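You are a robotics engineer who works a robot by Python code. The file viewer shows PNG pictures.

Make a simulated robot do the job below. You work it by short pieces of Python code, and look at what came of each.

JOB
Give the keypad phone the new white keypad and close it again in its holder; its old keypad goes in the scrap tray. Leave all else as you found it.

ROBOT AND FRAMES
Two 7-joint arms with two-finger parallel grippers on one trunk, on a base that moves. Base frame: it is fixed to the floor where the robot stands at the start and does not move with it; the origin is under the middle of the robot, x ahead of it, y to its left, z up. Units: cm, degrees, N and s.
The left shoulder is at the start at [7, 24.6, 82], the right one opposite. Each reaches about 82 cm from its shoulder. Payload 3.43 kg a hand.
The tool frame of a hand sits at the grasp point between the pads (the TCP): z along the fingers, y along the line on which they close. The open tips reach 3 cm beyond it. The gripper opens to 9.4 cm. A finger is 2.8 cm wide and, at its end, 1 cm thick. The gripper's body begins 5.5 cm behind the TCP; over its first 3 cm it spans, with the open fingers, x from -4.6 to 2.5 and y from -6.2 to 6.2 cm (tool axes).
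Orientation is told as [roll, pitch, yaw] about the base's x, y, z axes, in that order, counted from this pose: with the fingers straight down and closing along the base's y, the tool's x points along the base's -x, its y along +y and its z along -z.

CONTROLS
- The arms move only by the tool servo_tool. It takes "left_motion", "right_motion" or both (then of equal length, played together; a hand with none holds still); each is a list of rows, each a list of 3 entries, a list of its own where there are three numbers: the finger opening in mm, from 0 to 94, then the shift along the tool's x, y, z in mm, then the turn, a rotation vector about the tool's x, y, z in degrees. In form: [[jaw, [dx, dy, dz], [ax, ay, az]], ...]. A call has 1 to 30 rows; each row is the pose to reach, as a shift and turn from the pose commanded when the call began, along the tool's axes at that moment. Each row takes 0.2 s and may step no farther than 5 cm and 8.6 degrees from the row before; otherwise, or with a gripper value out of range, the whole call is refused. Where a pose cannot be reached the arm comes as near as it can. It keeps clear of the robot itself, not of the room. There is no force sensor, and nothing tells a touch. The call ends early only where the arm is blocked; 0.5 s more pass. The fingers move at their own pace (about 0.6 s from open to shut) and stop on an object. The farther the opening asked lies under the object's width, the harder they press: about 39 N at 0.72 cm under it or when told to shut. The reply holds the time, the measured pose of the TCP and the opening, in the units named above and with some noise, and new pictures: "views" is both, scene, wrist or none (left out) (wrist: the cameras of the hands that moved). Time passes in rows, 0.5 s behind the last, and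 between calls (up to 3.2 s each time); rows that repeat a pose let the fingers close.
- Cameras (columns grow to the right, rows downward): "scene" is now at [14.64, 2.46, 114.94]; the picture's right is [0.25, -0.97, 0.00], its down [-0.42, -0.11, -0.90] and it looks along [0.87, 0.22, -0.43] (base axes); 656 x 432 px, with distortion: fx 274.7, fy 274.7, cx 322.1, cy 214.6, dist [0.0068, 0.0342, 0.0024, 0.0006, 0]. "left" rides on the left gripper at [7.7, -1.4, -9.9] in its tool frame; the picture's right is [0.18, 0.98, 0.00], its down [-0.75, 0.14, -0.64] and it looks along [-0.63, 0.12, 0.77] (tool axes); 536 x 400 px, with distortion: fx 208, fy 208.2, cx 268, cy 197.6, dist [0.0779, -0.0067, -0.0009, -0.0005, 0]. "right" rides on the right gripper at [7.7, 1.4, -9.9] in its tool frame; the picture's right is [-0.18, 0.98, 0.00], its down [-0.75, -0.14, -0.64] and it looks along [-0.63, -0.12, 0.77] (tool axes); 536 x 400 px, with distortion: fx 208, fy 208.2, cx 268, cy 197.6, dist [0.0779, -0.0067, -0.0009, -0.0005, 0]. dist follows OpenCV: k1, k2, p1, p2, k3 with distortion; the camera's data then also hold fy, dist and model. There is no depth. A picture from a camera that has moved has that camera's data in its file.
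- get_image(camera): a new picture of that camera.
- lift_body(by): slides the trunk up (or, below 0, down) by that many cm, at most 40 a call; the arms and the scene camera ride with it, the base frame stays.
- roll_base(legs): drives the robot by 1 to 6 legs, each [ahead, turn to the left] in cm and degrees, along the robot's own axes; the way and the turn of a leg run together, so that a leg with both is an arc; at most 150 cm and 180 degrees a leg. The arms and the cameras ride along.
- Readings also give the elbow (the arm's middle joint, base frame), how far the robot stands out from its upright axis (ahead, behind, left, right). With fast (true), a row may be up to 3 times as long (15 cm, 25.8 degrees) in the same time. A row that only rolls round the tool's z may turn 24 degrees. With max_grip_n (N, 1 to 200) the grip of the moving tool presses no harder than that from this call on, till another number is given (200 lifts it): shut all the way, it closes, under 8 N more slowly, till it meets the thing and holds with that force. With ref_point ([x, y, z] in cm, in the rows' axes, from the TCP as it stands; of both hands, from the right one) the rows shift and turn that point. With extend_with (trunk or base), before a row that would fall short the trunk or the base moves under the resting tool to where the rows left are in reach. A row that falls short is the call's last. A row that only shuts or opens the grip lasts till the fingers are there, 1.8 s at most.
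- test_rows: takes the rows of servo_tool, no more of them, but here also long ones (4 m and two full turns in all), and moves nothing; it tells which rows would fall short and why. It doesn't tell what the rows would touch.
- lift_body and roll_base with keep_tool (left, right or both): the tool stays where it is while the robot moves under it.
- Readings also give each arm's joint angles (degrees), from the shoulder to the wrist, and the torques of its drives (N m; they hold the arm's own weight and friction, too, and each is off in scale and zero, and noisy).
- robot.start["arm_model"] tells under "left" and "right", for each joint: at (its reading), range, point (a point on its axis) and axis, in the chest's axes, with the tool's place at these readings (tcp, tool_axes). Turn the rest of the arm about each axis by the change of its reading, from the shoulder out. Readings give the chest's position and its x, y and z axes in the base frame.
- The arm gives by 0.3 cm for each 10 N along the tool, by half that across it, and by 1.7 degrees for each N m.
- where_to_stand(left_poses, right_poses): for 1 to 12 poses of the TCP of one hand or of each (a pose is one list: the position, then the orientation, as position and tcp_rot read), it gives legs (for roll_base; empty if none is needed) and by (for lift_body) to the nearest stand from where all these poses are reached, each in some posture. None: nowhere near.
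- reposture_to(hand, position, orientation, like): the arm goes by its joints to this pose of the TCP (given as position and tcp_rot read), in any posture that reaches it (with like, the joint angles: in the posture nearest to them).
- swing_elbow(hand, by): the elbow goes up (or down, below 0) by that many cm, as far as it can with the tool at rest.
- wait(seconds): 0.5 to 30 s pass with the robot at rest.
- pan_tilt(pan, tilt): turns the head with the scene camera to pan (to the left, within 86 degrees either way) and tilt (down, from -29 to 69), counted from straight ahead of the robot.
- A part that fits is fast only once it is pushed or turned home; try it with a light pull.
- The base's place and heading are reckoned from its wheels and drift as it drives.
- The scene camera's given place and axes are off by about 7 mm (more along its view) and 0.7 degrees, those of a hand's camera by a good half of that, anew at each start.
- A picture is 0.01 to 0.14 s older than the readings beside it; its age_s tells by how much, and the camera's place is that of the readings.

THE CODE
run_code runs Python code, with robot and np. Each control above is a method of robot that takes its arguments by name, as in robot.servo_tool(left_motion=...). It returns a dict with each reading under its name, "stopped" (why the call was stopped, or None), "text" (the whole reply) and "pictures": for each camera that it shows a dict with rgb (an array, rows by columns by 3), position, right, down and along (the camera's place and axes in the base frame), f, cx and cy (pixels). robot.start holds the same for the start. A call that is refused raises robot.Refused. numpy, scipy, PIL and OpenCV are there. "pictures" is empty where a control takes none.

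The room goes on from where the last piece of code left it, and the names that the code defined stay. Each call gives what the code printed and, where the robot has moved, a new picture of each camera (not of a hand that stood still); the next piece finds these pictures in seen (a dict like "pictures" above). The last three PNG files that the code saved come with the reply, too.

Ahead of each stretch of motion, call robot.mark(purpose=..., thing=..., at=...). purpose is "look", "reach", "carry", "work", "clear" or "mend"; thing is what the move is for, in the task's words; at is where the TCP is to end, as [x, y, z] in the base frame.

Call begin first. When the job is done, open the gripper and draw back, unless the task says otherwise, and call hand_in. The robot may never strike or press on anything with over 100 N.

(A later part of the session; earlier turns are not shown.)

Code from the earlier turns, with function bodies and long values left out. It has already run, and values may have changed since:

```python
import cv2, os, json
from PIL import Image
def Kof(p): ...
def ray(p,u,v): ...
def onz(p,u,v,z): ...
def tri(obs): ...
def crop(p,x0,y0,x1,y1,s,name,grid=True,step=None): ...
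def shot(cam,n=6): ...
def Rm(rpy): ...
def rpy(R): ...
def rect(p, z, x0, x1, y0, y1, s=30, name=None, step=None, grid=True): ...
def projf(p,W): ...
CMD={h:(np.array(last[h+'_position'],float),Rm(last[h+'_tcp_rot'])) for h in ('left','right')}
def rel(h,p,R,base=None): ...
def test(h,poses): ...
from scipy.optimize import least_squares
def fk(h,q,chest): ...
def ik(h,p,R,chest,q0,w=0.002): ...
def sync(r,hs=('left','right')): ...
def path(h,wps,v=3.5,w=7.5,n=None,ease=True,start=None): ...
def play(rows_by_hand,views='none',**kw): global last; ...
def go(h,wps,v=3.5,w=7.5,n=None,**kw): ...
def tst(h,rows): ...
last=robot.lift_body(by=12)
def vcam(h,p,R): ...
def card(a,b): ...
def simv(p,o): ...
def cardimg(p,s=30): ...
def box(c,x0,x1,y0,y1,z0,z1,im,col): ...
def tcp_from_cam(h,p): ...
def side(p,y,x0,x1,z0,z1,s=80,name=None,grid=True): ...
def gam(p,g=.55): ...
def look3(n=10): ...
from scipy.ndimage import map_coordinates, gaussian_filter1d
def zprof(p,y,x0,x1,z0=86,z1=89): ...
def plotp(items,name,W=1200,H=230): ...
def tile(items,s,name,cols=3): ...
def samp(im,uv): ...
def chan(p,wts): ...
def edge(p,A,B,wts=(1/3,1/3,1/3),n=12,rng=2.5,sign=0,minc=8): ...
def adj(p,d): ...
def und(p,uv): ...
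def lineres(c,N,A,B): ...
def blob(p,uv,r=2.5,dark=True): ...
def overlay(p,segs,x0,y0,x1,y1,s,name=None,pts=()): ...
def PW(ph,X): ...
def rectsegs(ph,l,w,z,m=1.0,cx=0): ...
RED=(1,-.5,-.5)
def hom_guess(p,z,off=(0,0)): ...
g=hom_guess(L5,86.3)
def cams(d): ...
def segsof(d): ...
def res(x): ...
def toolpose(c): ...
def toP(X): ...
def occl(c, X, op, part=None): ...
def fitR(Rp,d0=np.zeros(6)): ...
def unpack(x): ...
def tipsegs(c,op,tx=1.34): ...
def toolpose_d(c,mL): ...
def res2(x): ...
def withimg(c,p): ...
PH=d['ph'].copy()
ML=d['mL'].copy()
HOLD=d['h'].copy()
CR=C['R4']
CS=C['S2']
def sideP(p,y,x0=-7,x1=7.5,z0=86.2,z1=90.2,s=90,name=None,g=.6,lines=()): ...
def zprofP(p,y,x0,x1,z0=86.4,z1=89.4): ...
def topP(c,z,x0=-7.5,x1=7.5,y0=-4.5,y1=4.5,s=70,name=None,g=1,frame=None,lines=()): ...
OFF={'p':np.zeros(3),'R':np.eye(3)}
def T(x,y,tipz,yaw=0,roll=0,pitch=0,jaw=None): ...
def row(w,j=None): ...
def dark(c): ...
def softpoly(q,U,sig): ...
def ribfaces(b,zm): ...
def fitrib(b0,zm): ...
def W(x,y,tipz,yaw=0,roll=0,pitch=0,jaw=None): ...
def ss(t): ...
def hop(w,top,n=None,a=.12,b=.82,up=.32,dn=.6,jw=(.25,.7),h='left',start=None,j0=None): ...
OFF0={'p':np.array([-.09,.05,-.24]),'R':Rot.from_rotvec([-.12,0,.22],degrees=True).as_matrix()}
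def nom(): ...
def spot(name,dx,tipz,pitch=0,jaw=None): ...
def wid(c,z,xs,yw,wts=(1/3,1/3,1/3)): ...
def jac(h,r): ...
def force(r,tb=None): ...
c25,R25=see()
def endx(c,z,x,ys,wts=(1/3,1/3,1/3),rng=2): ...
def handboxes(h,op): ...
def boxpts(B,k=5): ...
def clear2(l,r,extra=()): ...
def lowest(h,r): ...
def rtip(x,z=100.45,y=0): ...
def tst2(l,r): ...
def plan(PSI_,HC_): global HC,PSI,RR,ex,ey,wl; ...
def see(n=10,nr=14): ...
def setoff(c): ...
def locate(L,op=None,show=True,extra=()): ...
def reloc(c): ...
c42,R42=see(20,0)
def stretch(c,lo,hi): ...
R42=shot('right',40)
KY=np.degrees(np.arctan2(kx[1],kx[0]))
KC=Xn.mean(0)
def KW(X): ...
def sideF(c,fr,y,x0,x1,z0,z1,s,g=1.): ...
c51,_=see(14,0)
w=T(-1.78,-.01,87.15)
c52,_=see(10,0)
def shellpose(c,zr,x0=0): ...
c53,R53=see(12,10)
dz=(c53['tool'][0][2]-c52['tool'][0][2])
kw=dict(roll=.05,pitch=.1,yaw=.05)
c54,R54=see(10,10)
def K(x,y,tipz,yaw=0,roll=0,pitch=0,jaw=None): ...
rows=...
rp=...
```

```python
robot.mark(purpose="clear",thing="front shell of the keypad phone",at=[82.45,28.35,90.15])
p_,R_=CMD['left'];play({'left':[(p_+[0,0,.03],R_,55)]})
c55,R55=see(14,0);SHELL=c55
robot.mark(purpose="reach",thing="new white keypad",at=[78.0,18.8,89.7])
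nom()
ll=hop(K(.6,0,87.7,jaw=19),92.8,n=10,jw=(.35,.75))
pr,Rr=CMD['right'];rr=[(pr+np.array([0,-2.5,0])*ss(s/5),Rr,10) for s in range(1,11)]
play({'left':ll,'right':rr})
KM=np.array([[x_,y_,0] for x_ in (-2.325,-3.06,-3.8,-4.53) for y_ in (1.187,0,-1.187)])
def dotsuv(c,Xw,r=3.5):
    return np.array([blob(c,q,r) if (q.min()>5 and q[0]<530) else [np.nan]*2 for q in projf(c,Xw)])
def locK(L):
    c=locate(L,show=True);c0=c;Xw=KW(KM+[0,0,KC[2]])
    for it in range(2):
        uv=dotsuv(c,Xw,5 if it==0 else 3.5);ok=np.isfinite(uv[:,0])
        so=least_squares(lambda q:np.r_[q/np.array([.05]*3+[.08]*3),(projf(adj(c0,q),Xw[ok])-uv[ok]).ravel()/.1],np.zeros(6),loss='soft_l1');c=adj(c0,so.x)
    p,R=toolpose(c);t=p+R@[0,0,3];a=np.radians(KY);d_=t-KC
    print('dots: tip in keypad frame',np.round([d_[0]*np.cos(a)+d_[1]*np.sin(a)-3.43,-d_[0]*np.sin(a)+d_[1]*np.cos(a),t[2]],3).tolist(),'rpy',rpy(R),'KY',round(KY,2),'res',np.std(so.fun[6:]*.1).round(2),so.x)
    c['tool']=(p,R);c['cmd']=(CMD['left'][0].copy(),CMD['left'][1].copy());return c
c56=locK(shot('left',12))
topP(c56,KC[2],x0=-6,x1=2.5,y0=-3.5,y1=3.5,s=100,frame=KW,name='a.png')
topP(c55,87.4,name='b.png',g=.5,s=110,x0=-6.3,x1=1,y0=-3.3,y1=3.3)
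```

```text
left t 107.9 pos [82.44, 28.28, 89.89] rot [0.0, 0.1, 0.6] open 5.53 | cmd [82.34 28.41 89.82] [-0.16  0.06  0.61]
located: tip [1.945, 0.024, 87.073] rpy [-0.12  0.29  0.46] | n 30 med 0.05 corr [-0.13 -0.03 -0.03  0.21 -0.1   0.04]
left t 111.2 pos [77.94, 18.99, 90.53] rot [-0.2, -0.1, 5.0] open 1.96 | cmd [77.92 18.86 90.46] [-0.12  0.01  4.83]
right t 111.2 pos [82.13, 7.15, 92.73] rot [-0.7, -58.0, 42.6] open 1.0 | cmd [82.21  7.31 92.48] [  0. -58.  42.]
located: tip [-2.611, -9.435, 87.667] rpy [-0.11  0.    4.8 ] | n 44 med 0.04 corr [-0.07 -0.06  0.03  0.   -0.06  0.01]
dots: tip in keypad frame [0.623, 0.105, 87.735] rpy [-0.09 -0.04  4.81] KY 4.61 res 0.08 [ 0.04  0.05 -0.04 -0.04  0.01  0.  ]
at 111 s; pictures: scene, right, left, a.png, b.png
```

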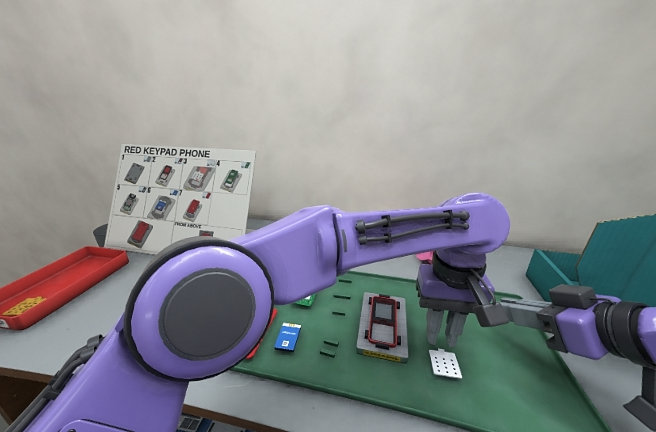

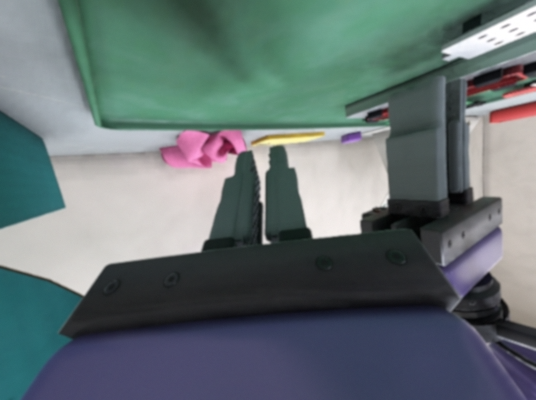

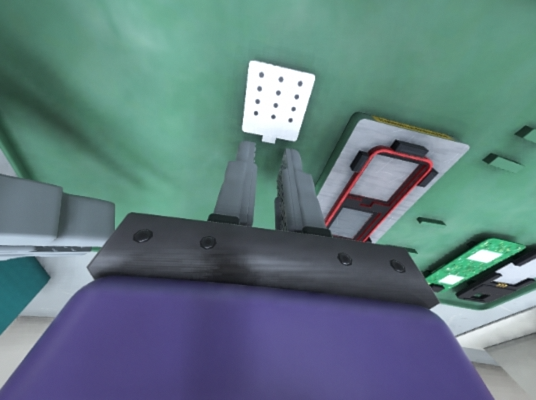

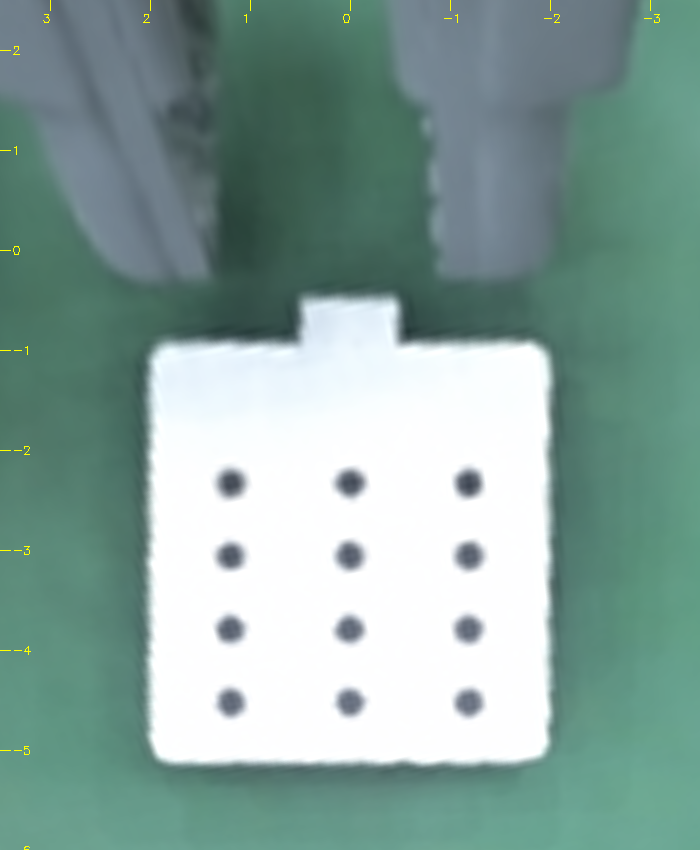

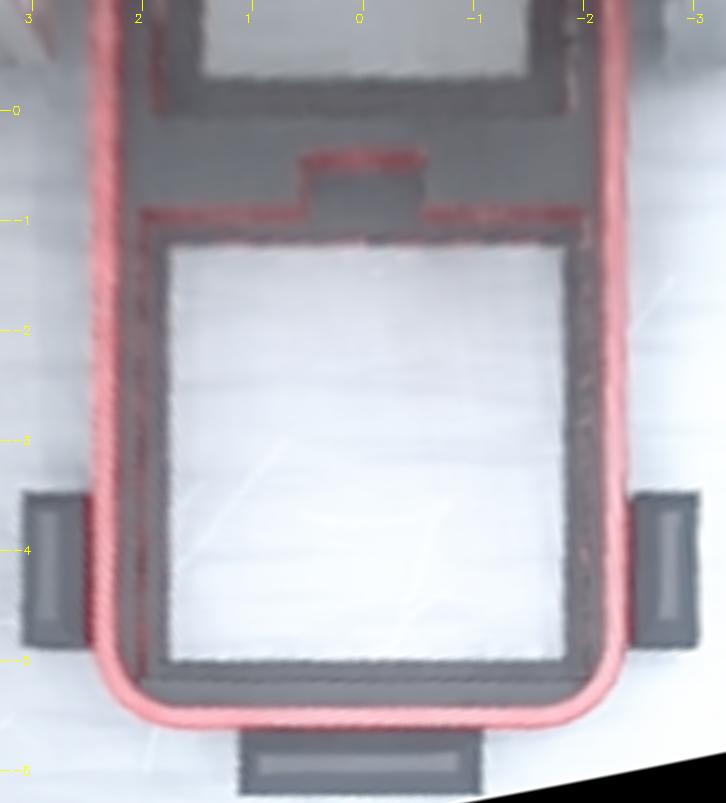

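```python
print(KM, OFF, OFF0)
Image.fromarray(cv2.resize(c56['rgb'],None,fx=2,fy=2,interpolation=cv2.INTER_CUBIC)).save('a.png')
S=shot('scene',4);Image.fromarray(cv2.resize(S['rgb'],None,fx=2,fy=2,interpolation=cv2.INTER_CUBIC)).save('b.png')
R=shot('right',8);Image.fromarray(cv2.resize(R['rgb'],None,fx=2,fy=2,interpolation=cv2.INTER_CUBIC)).save('c.png')
```

```text
[[-2.33  1.19  0.  ]
 [-2.33  0.    0.  ]
 [-2.33 -1.19  0.  ]
 [-3.06  1.19  0.  ]
 [-3.06  0.    0.  ]
 [-3.06 -1.19  0.  ]
 [-3.8   1.19  0.  ]
 [-3.8   0.    0.  ]
 [-3.8  -1.19  0.  ]
 [-4.53  1.19  0.  ]
 [-4.53  0.    0.  ]
 [-4.53 -1.19  0.  ]] {'p': array([-0.09,  0.05, -0.24]), 'R': array([[ 1., -0., -0.],
       [ 0.,  1.,  0.],
       [-0., -0.,  1.]])} {'p': array([-0.09,  0.05, -0.24]), 'R': array([[ 1., -0., -0.],
       [ 0.,  1.,  0.],
       [-0., -0.,  1.]])}
at 111 s; pictures: a.png, b.png, c.png
```

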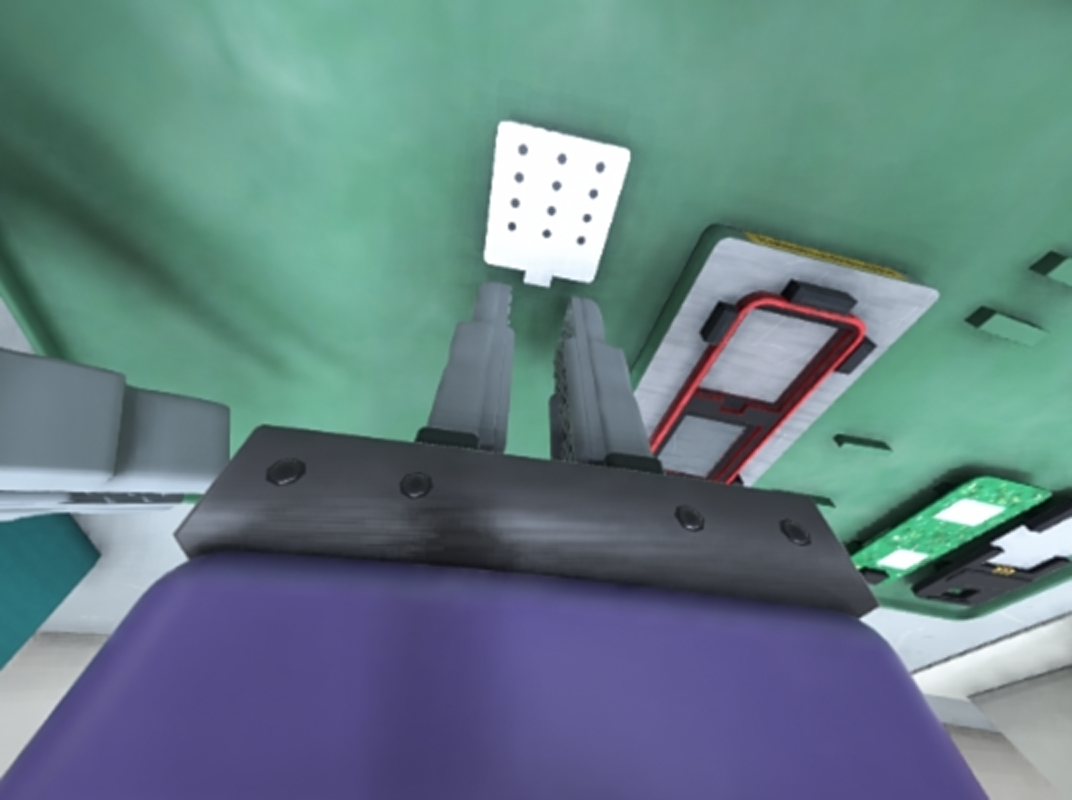

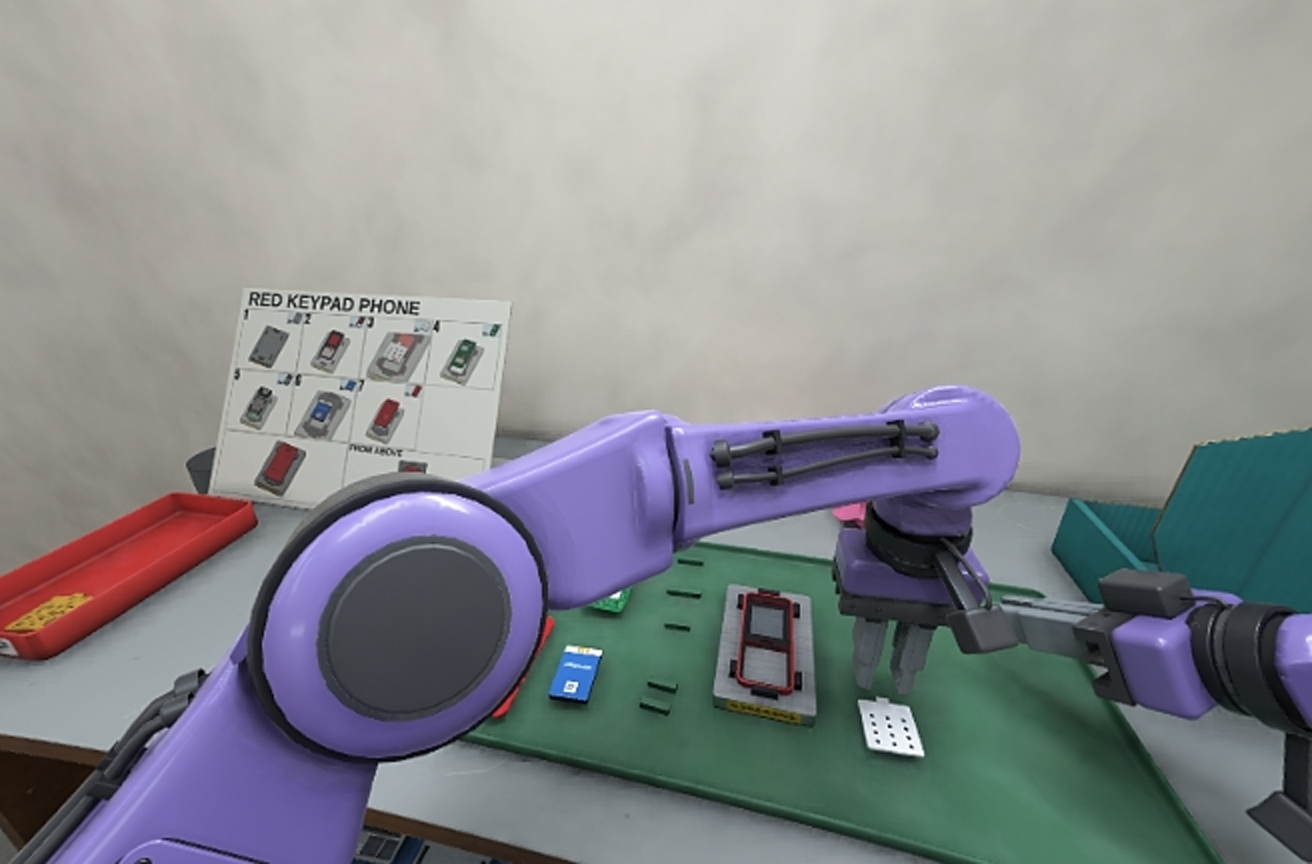

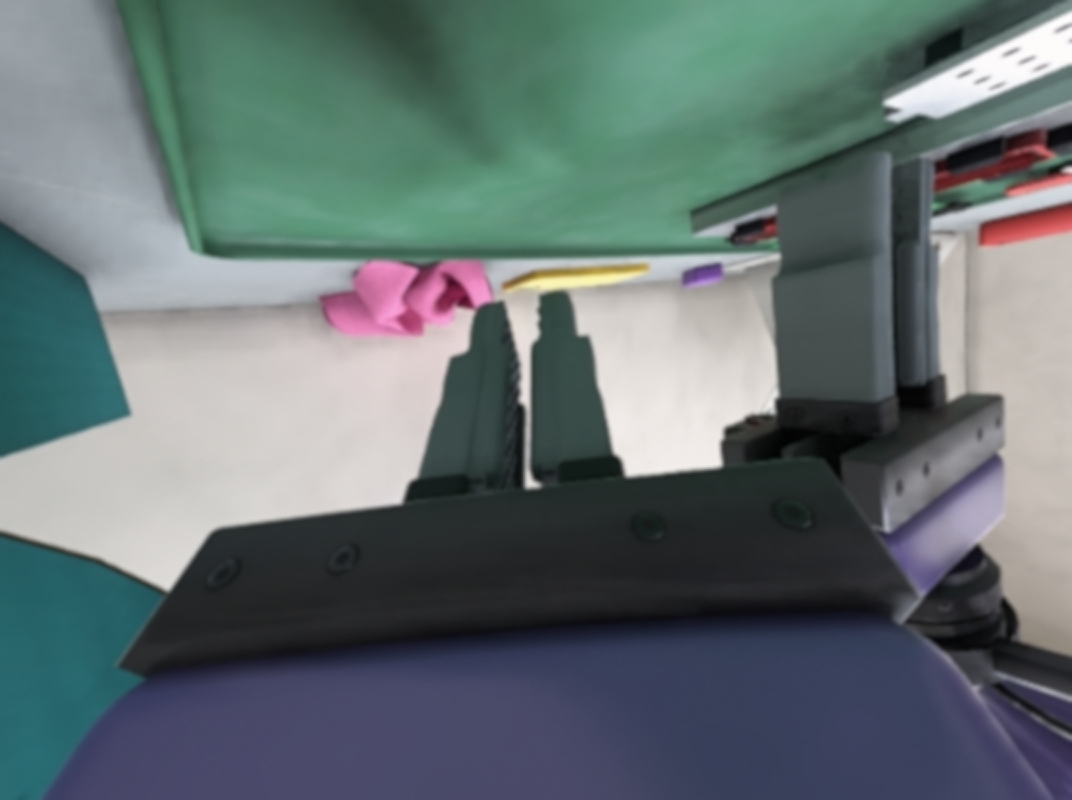

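```python
setoff(c56)
w=K(0.58,0,86.69,jaw=16)
robot.mark(purpose='reach',thing='new white keypad',at=np.round(w[0],2).tolist())
print(clear2(row(w),(CMD['right'][0],CMD['right'][1],10)))
go('left',[w],v=0.5,n=3)
c57=locK(shot('left',12))
overlay(c57,[],210,50,350,180,7,name='a.png')
R=shot('right',12);overlay(R,[],380,0,536,130,7,name='b.png');
```

```text
1.6250370618506906
left t 112.2 pos [77.93, 18.76, 89.53] rot [-0.1, -0.1, 5.0] open 1.66 | cmd [77.88 18.75 89.41] [-0.03  0.05  4.63]
located: tip [-2.688, -9.497, 86.614] rpy [-0.03  0.09  4.83] | n 42 med 0.06 corr [ 0.03 -0.09  0.03  0.06 -0.03  0.06]
dots: tip in keypad frame [0.541, 0.04, 86.713] rpy [-0.02  0.04  4.84] KY 4.61 res 0.07 [ 0.03  0.07 -0.06 -0.05  0.01 -0.  ]
at 112 s; pictures: scene, left, a.png, b.png
```

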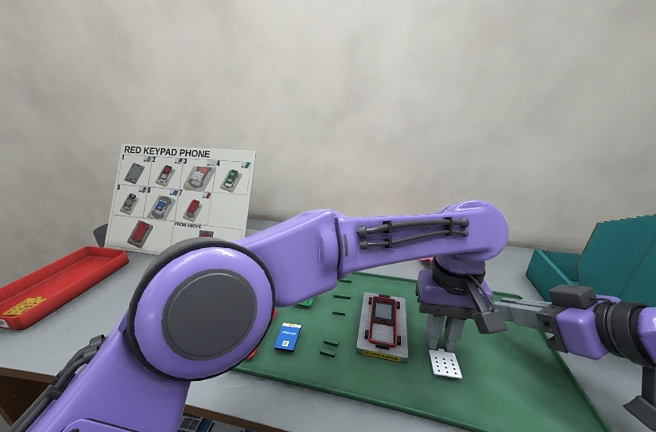

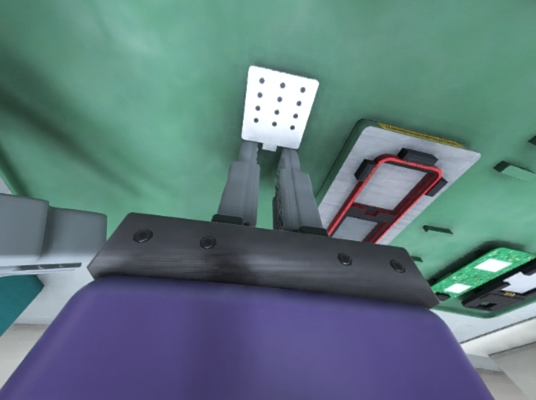

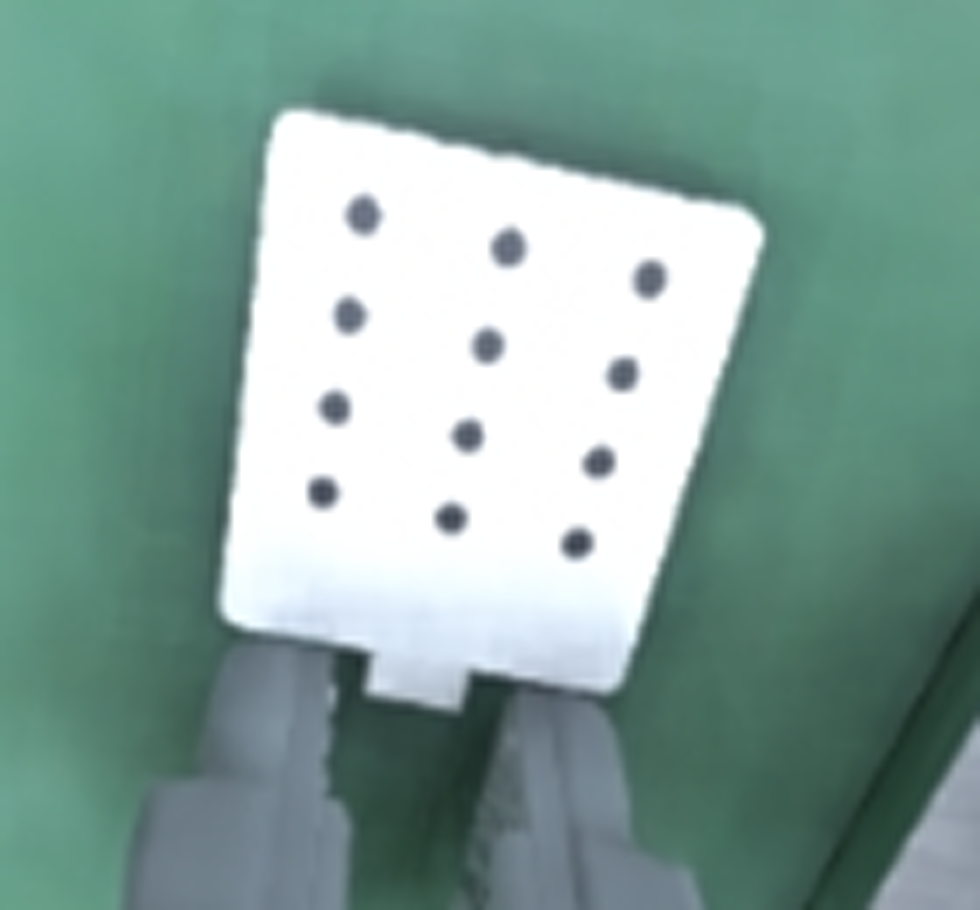

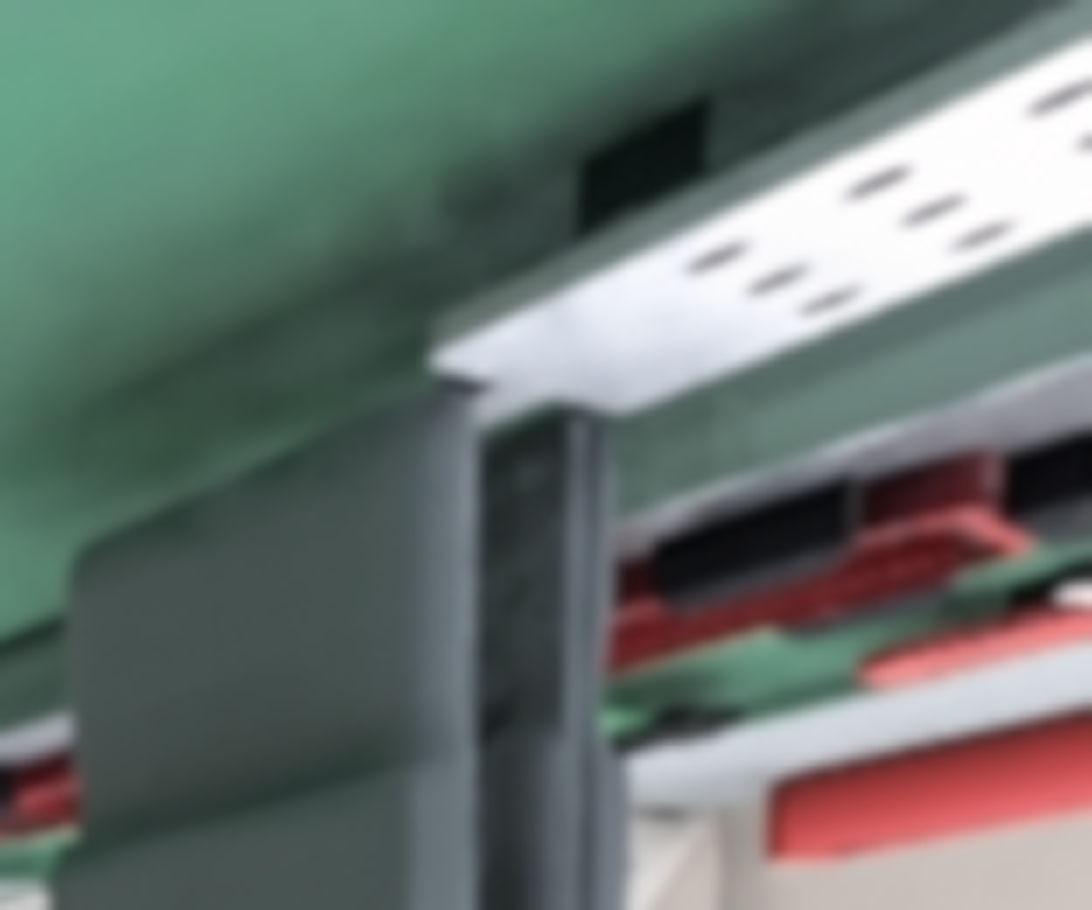

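```python
R57=R
print(CR['position'],R['position'],CR['along'],R['along'])
cr=withimg(CR,R);cr['position']=CR['position']+np.array([0,-2.5,0])
Xw=KW(KM+[0,0,KC[2]])
print(projf(cr,Xw).round(1))
p,Rt=c57['tool']
def fing(p,Rt,op,th=1.0,dz=0):
    sg=[]
    for s in (-1,1):
        for yy in (op/2,op/2+th):
            sg.append((p+Rt@[-1.4,s*yy,3+dz],p+Rt@[1.4,s*yy,3+dz]))
            sg.append((p+Rt@[1.4,s*yy,2+dz],p+Rt@[1.4,s*yy,3+dz]))
    return sg
kp=[(-0.91,2),(-0.91,.5),(-.45,.5),(-.45,-.5),(-.91,-.5),(-.91,-2),(-5.13,-2)]
sgk=[(KW([*kp[i],86.75]),KW([*kp[i+1],86.75])) for i in range(len(kp)-1)]
overlay(cr,fing(p,Rt,1.66)+sgk,380,0,536,130,7,name='b.png',pts=projf(cr,Xw));
```

```text
[72.04  2.77 91.78] [71.91 -0.24 91.47] [0.81 0.58 0.13] [0.81 0.57 0.13]
[[498.7  44.9]
 [491.1  41.8]
 [482.7  38.3]
 [520.3  35.9]
 [513.2  32.2]
 [505.4  28. ]
 [544.9  25.7]
 [538.6  21.1]
 [531.7  16.1]
 [572.6  14.2]
 [567.4   8.7]
 [561.6   2.5]]
at 112 s; pictures: b.png
```

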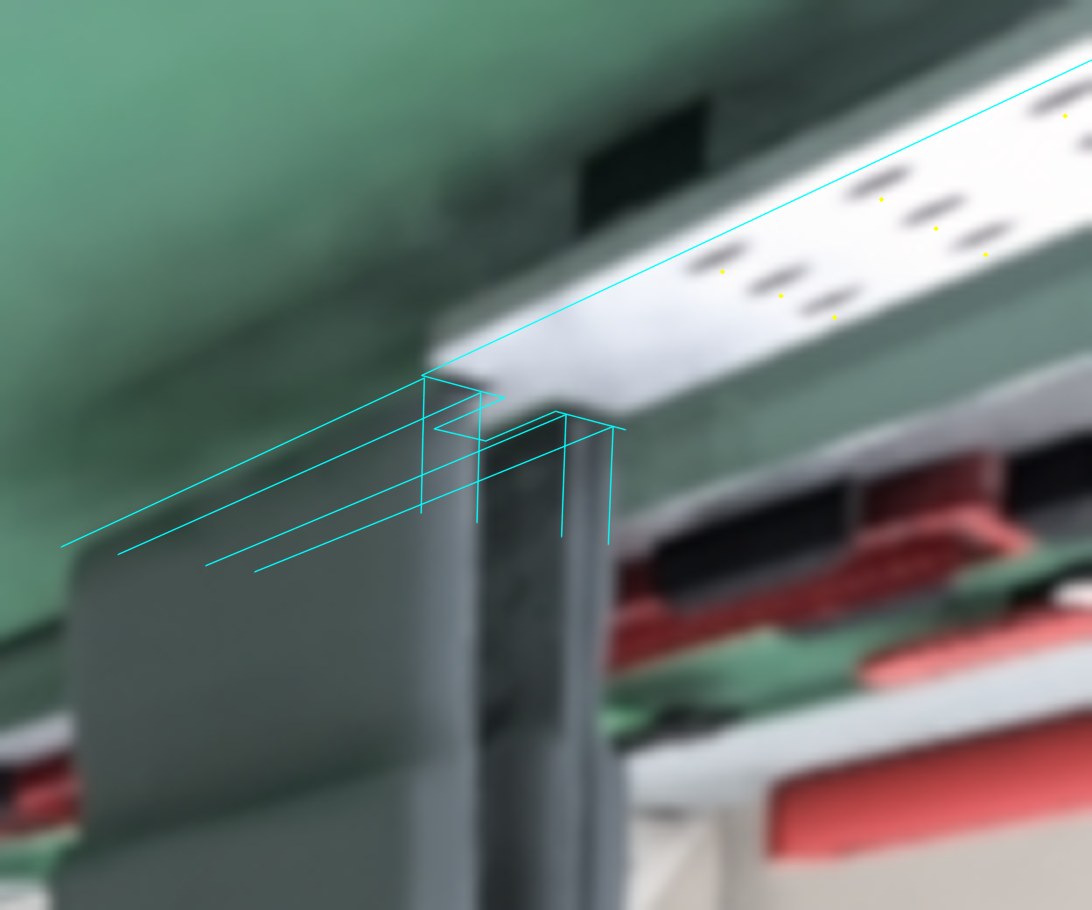

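```python
names=[k for k,v in globals().items() if isinstance(v,dict) and 'rgb' in v]
print(names)
for k in names:
    v=globals()[k]
    if 'tool' in v:
        p_,R_=v['tool'];print(k,toP(p_+R_@[0,0,3]).round(2),rpy(R_),v.get('op'))
```

```text
['S0', 'L0', 'R0', 'S1', 'R1', 'L1', 'R', 'S2', 'R2', 'L2', 'L3', 'c', 'L4', 'R4', 'S4', 'L5', 'R5', 'S5', 'toolcam', 'TC', 'c5', 'c4', 'cR', 'cr', 'tc', 'CR', 'CS', 'c6', 'R6', 'c7', 'R7', 'c8', 'R8', 'c2', 'c1', 'L9', 'S9', 'R9', 'c9', 'L10', 'c10', 'c11', 'R9b', 'cs', 'c12', 'R12', 'c13', 'R13', 'c14', 'R14', 'L15', 'S15', 'R15', 'c15', 'L16', 'c16', 'c17', 'FRAME0', 'c18', 'R18', 'c19', 'R19', 'c20', 'R20', 'c21', 'R21', 'c22', 'R22', 'c23', 'R23', 'c24', 'R24', 'c25', 'R25', 'c26', 'c27', 'R27', 'c28', 'R28', 'c29', 'c30', 'R30', 'c31', 'R31', 'c32', 'R32', 'c33', 'R33', 'L34', 'S34', 'R34', 'c34', 'L35', 'c35', 'c36', 'BOARD0', 'c37', 'R37', 'c38', 'R38', 'c39', 'R39', 'L40', 'S40', 'R40', 'c40', 'L41', 'c41', 'c42', 'R42', 'L42', 'c42b', 'S42', 'KP0', 'c43', 'c44', 'R44', 'c45', 'R45', 'c46', 'R46', 'S46', 'c47', 'L48', 'c48', 'R48', 'L49', 'c49', 'L50', 'c51', 'c52', 'c53', 'R53', 'c54', 'R54', 'c55', 'SHELL', 'c56', 'S', 'c57', 'R57']
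c [ 4.06  0.02 87.64] [-0.28 -0.43  0.47] 1.55
c5 [ 0.   -0.1  90.37] [0.05 0.3  0.13] 5.6
c4 [-3.57  1.56 99.15] [ 0.21 -0.02 -0.19] 6.61
c6 [ 0.03  0.11 88.23] [ 0.03 -0.23  0.7 ] 5.6
c7 [ 0.   -0.04 88.09] [ 0.11 -0.24  0.64] 4.72
c8 [ 0.07  0.04 89.13] [0.01 0.3  0.66] 4.72
c11 [-1.81 -0.02 89.97] [0.1  0.01 0.79] 4.27
c12 [-1.05  0.1  88.11] [-0.13 -7.53  0.78] 4.27
c13 [-1.04  0.05 88.09] [-0.1  -7.53  0.78] 3.31
c14 [-1.09  0.08 89.13] [-0.18 -7.58  0.81] 3.31
c17 [ 0.69  0.07 88.5 ] [0.08 0.13 0.63] 5.64
FRAME0 [ 0.69  0.07 88.5 ] [0.08 0.13 0.63] 5.64
c18 [ 0.7   0.14 87.69] [0.04 0.05 0.69] 5.64
c19 [ 0.64  0.01 87.75] [-0.27 -0.1   0.67] 4.73
c20 [ 0.58 -0.08 88.94] [-0.22 -0.05  0.61] 4.73
c21 [ 0.59 -0.04 88.54] [-0.31 -0.04  0.67] 4.73
c22 [ 0.6   0.03 87.75] [-0.3  -0.1   0.57] 4.73
c23 [ 0.59  0.03 87.82] [-0.43  0.04  0.57] 4.73
c24 [ 0.63  0.02 88.14] [-0.29  0.04  0.66] 4.73
c25 [ 0.03  0.07 88.04] [ 0.06 -0.18  0.7 ] 3.64
c26 [ 0.57  0.05 87.9 ] [ 0.13 -0.1   0.7 ] 5.53
c27 [ 0.5   0.   87.87] [ 0.19 -0.06  0.66] 4.74
c28 [ 0.51  0.03 88.36] [ 0.12 -0.01  0.66] 4.76
c29 [ 0.56  0.01 88.69] [0.1  0.03 0.68] 4.71
c30 [ 0.55  0.   87.8 ] [ 0.04 -0.35  0.6 ] 4.71
c31 [ 0.61  0.02 88.08] [0.08 0.02 0.64] 4.71
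c32 [ 0.54  0.22 88.23] [-0.02 -0.17  0.56] 4.71
c33 [ 0.55  0.36 88.78] [ 0.09 -0.05  0.69] 4.71
c36 [ 0.01  0.1  89.33] [-0.04 -0.03  0.88] 5.72
BOARD0 [ 0.01  0.1  89.33] [-0.04 -0.03  0.88] 5.72
c37 [ 3.88 -0.04 87.85] [0.08 0.26 0.53] 2.75
c38 [ 3.98  0.02 87.63] [-0.26 -0.4   0.49] 1.55
c39 [ 3.94  0.07 88.29] [-0.25 -0.37  0.5 ] 1.55
c42 [ 0.57 -0.02 89.26] [-0.04  0.07  0.86] 2.35
c42b [ 0.57 -0.02 89.26] [-0.04  0.07  0.86] 2.35
KP0 [ 0.57 -0.02 89.26] [-0.04  0.07  0.86] 2.35
c43 [ 1.82  0.05 87.16] [-0.22  0.2   0.41] 5.53
c44 [ 1.93  0.03 87.2 ] [-0.02 -0.25  0.83] 4.75
c45 [-1.82 -0.02 88.22] [-0.02 -0.28  0.84] 4.73
c46 [-1.75  0.03 87.13] [-0.05 -0.34  0.79] 4.73
c47 [-5.82  0.14 87.9 ] [0.32 0.21 0.35] 4.83
c51 [-1.71  0.03 88.36] [-0.04 -0.28  0.79] 5.67
c52 [-1.83 -0.06 87.12] [0.   0.37 0.69] 4.74
c53 [ 1.95  0.04 88.12] [ 0.14 -0.05  0.77] 4.73
c54 [ 1.93 -0.02 87.12] [0.06 0.12 0.79] 4.73
c55 [ 1.94  0.02 87.07] [-0.12  0.29  0.46] 5.53
SHELL [ 1.94  0.02 87.07] [-0.12  0.29  0.46] 5.53
c56 [-2.6  -9.39 87.73] [-0.09 -0.04  4.81] 1.96
c57 [-2.68 -9.46 86.71] [-0.02  0.04  4.84] 1.66
at 112 s; pictures: none, as the robot has not moved
```

```python
def sidefing(cam,Rimg,tool,op,name,th=1.0,extra=()):
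    p_,R_=tool;c_=withimg(cam,Rimg);uv=projf(c_,[p_+R_@[0,-op/2-.5,3]])[0].astype(int)
    x0,y0=max(uv[0]-50,0),max(uv[1]-35,0)
    return overlay(c_,fing(p_,R_,op,th)+list(extra),x0,y0,x0+100,y0+70,9,name=name)
def flow(cam,Rimg,tool,op,th=1.0):
    p_,R_=tool;c_=withimg(cam,Rimg);dz=np.arange(-.5,.5,.01);xs=np.linspace(-1,1,30)
    X=np.array([[p_+R_@[x,-op/2-th,3-d] for x in xs] for d in dz]);uv=projf(c_,X.reshape(-1,3))
    pr=np.stack([map_coordinates(Rimg['rgb'][...,k].astype(float),[uv[:,1],uv[:,0]],order=3).reshape(len(dz),-1).mean(1) for k in range(3)],1)
    g=np.linalg.norm(gaussian_filter1d(pr,3,axis=0,order=1),axis=1);return dz,pr,g
for cn,rn in (('c25','R25'),('c37','R37'),('c38','R38'),('c8','R8'),('c26','R26'),('c39','R39'),('c42','R42'),('c53','R53')):
    if rn in globals():
        v=globals()[cn];dz,pr,g=flow(CR,globals()[rn],v['tool'],v['op']);pk=[i for i in range(1,len(g)-1) if g[i]>g[i-1] and g[i]>g[i+1] and g[i]>.25*g.max()]
        print(cn,[(round(dz[i],2),round(g[i],1)) for i in pk])
# refit side camera on the dots
uvd=np.array([blob(cr,q+[-.7,-2.1],3.2) for q in projf(cr,Xw[:6])]);print(uvd-projf(cr,Xw[:6]))
so=least_squares(lambda q:np.r_[q[:3]/.15,q[3:]/.15,(projf(adj(cr,q),Xw[:6])-uvd).ravel()/.2],np.zeros(6));crk=adj(cr,so.x);print(so.x,so.fun[6:]*.2)
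dz,pr,g=flow(crk,R57,c57['tool'],1.66);pk=[i for i in range(1,len(g)-1) if g[i]>g[i-1] and g[i]>g[i+1] and g[i]>.25*g.max()];print([(round(dz[i],2),round(g[i],1)) for i in pk])
sidefing(CR,R25,c25['tool'],3.64,'a.png');sidefing(crk,R57,c57['tool'],1.66,'b.png',extra=sgk);sidefing(CR,R42,c42['tool'],2.35,'c.png');
```

```text
c25 [(np.float64(-0.41), np.float64(1.9)), (np.float64(-0.04), np.float64(3.9))]
c37 [(np.float64(-0.32), np.float64(2.0)), (np.float64(-0.04), np.float64(0.6)), (np.float64(0.4), np.float64(1.6))]
c38 [(np.float64(-0.28), np.float64(2.0)), (np.float64(0.03), np.float64(0.8)), (np.float64(0.35), np.float64(1.4))]
c8 [(np.float64(-0.19), np.float64(2.4)), (np.float64(0.04), np.float64(2.3)), (np.float64(0.42), np.float64(0.9))]
Traceback (most recent call last):
  File "code87", line 12, in <module>
    v=globals()[cn];dz,pr,g=flow(CR,globals()[rn],v['tool'],v['op']);pk=[i for i in range(1,len(g)-1) if g[i]>g[i-1] and g[i]>g[i+1] and g[i]>.25*g.max()]
                            ~~~~^^^^^^^^^^^^^^^^^^^^^^^^^^^^^^^^^^^^
  File "code87", line 6, in flow
    p_,R_=tool;c_=withimg(cam,Rimg);dz=np.arange(-.5,.5,.01);xs=np.linspace(-1,1,30)
                  ~~~~~~~^^^^^^^^^^
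  File "code26", line 3, in withimg
    o={k:v for k,v in c.items() if not isinstance(k,tuple)};o['rgb']=p['rgb'];return o
                                                                     ~^^^^^^^
TypeError: 'NoneType' object is not subscriptable
at 112 s; pictures: none, as the robot has not moved
```

```python
def pks(dz,g): return [(round(float(dz[i]),2),round(float(g[i]),1)) for i in range(1,len(g)-1) if g[i]>g[i-1] and g[i]>g[i+1] and g[i]>.25*g.max()]
for cn,rn in (('c39','R39'),('c42','R42'),('c53','R53')):
    v=globals()[cn];dz,pr,g=flow(CR,globals()[rn],v['tool'],v['op']);print(cn,pks(dz,g))
uvd=np.array([blob(cr,q+[-.7,-2.1],3.2) for q in projf(cr,Xw[:6])]);print(uvd-projf(cr,Xw[:6]))
so=least_squares(lambda q:np.r_[q[:3]/.15,q[3:]/.15,(projf(adj(cr,q),Xw[:6])-uvd).ravel()/.2],np.zeros(6));crk=adj(cr,so.x);print(so.x,so.fun[6:]*.2)
dz,pr,g=flow(crk,R57,c57['tool'],1.66);print(pks(dz,g))
sidefing(CR,R25,c25['tool'],3.64,'a.png');sidefing(crk,R57,c57['tool'],1.66,'b.png',extra=sgk);sidefing(CR,R42,c42['tool'],2.35,'c.png');
```

```text
c39 [(-0.23, 1.6), (0.03, 0.9), (0.27, 1.3)]
c42 [(-0.33, 9.0), (-0.11, 4.6), (0.13, 2.8)]
c53 [(-0.15, 3.5), (0.26, 1.5)]
[[-0.63 -2.24]
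 [-0.55 -2.18]
 [-0.72 -1.97]
 [-0.37 -2.68]
 [-0.52 -2.51]
 [-0.24 -2.49]]
[ 0.08  0.01  0.07 -0.06 -0.    0.19] [ 0.14  0.06  0.   -0.05  0.09 -0.31 -0.01  0.29  0.08  0.06 -0.27 -0.04]
[(-0.03, 1.1), (0.19, 2.6), (0.41, 0.7)]
at 112 s; pictures: a.png, b.png, c.png
```

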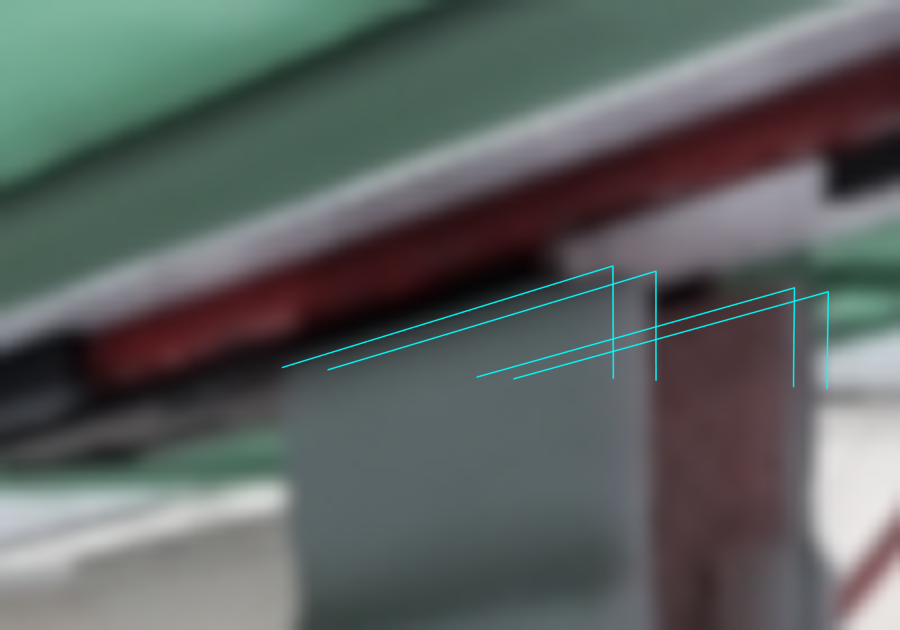

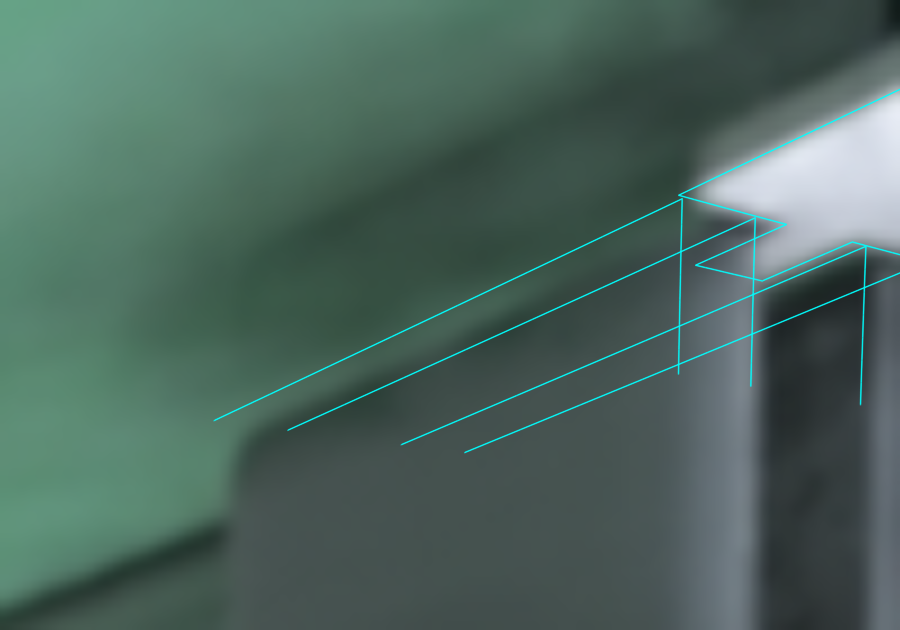

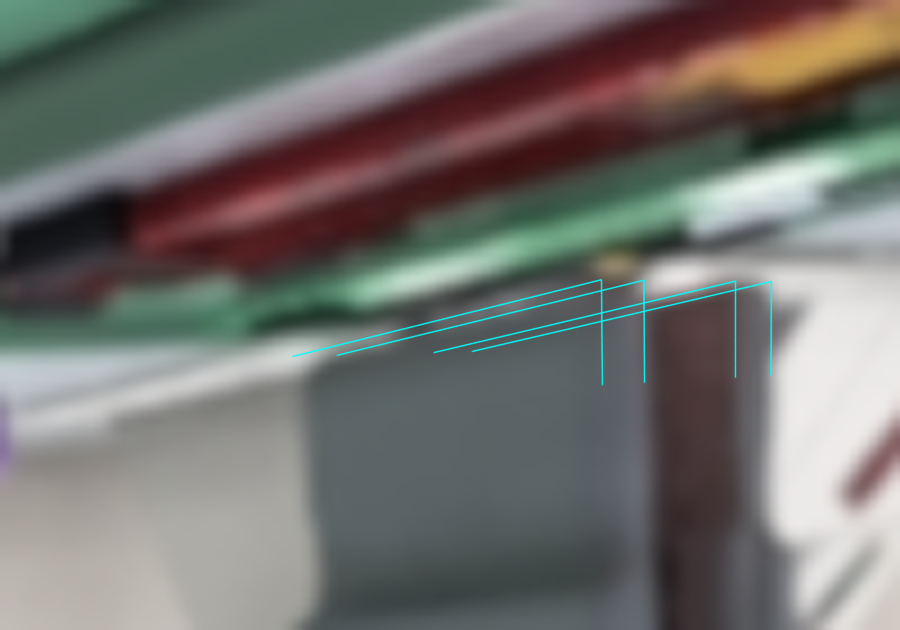

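```python
setoff(c57)
w=K(0.575,0.0,86.60,jaw=16)
play({'left':[row(w,16),row(w,16),row(w,0)]},max_grip_n=10)
c58=locK(shot('left',12))
overlay(c58,[],210,50,350,180,7,name='a.png')
R58=shot('right',12);sidefing(crk,R58,c58['tool'],1.0,'b.png',extra=sgk);
```

```text
left t 113.6 pos [77.89, 18.79, 89.5] rot [-0.1, 0.0, 4.5] open 0.0 | cmd [77.92 18.71 89.3 ] [-0.01  0.    4.4 ]
located: tip [-2.654, -9.565, 86.593] rpy [-0.07  0.11  4.33] | n 46 med 0.05 corr [-0.01 -0.08  0.06  0.01 -0.03  0.05]
dots: tip in keypad frame [0.578, -0.019, 86.659] rpy [-0.06  0.06  4.35] KY 4.61 res 0.06 [ 0.04  0.06 -0.03 -0.04  0.02 -0.02]
at 114 s; pictures: scene, left, a.png, b.png
```

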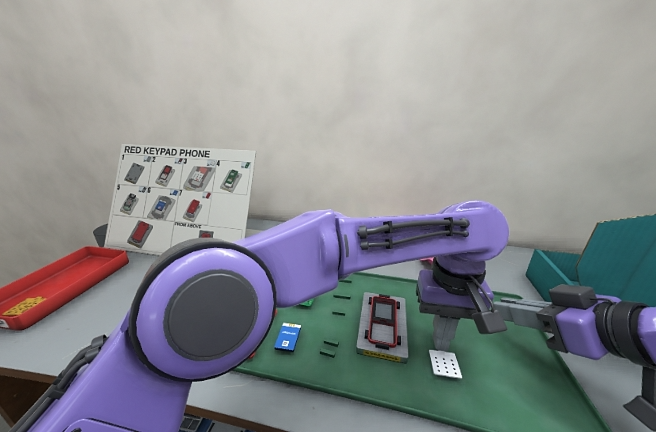

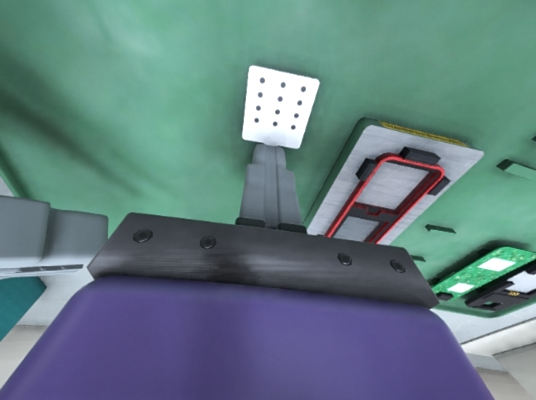

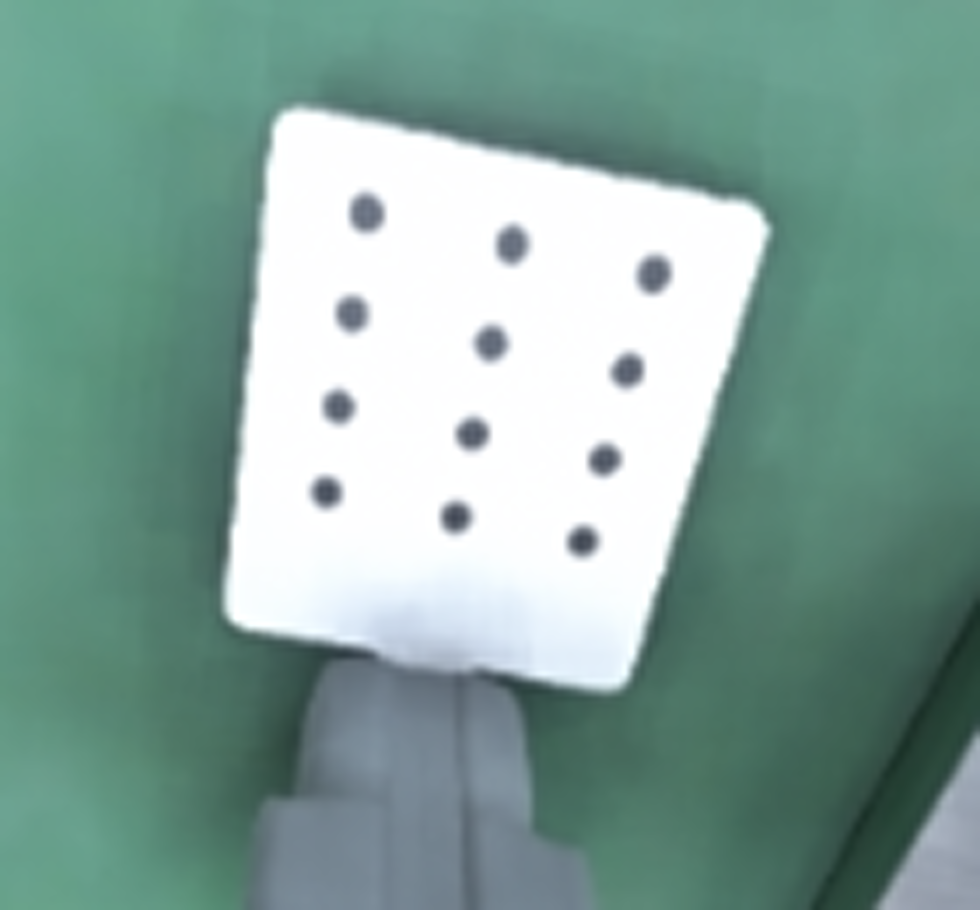

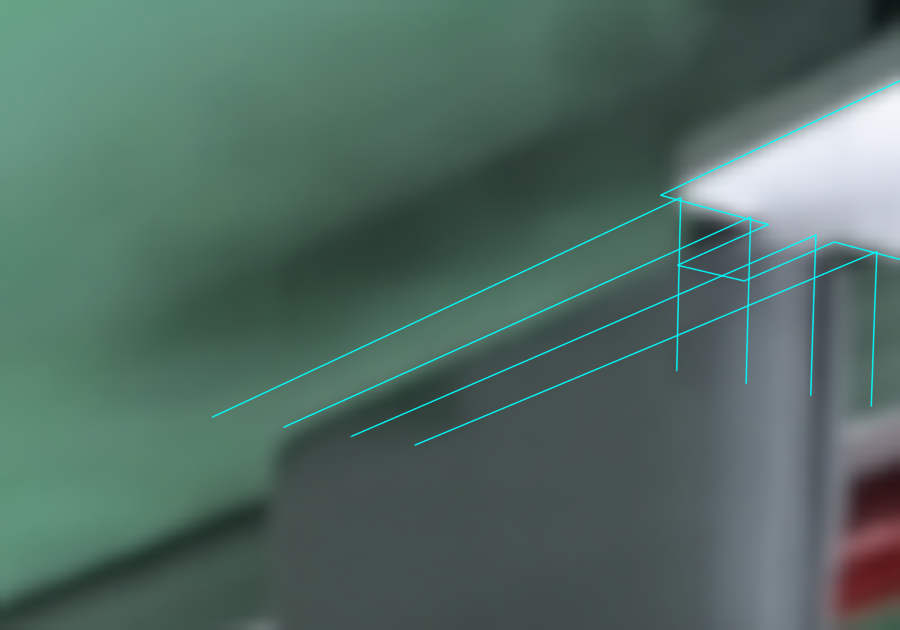

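```python
print(HOLD,ML)
R58=shot('right',20);S58=shot('scene',20);L58=shot('left',20)
l,w_,z=HOLD
box=[PW(PH,[[-l,-w_,z],[l,-w_,z]]),PW(PH,[[-l,w_,z],[l,w_,z]]),PW(PH,[[l,-w_,z],[l,w_,z]]),PW(PH,[[-l,-w_,z],[-l,w_,z]])]
cr=withimg(cr,R58)
overlay(cr,box,330,40,536,140,5,name='a.png')
cs=withimg(CS,S58);overlay(cs,box,340,280,480,390,7,name='b.png',pts=projf(cs,Xw));
```

```text
[ 7.01  4.22 86.89] [ 0.07  0.34 -0.43 -0.    0.09 -0.15]
at 114 s; pictures: a.png, b.png
```

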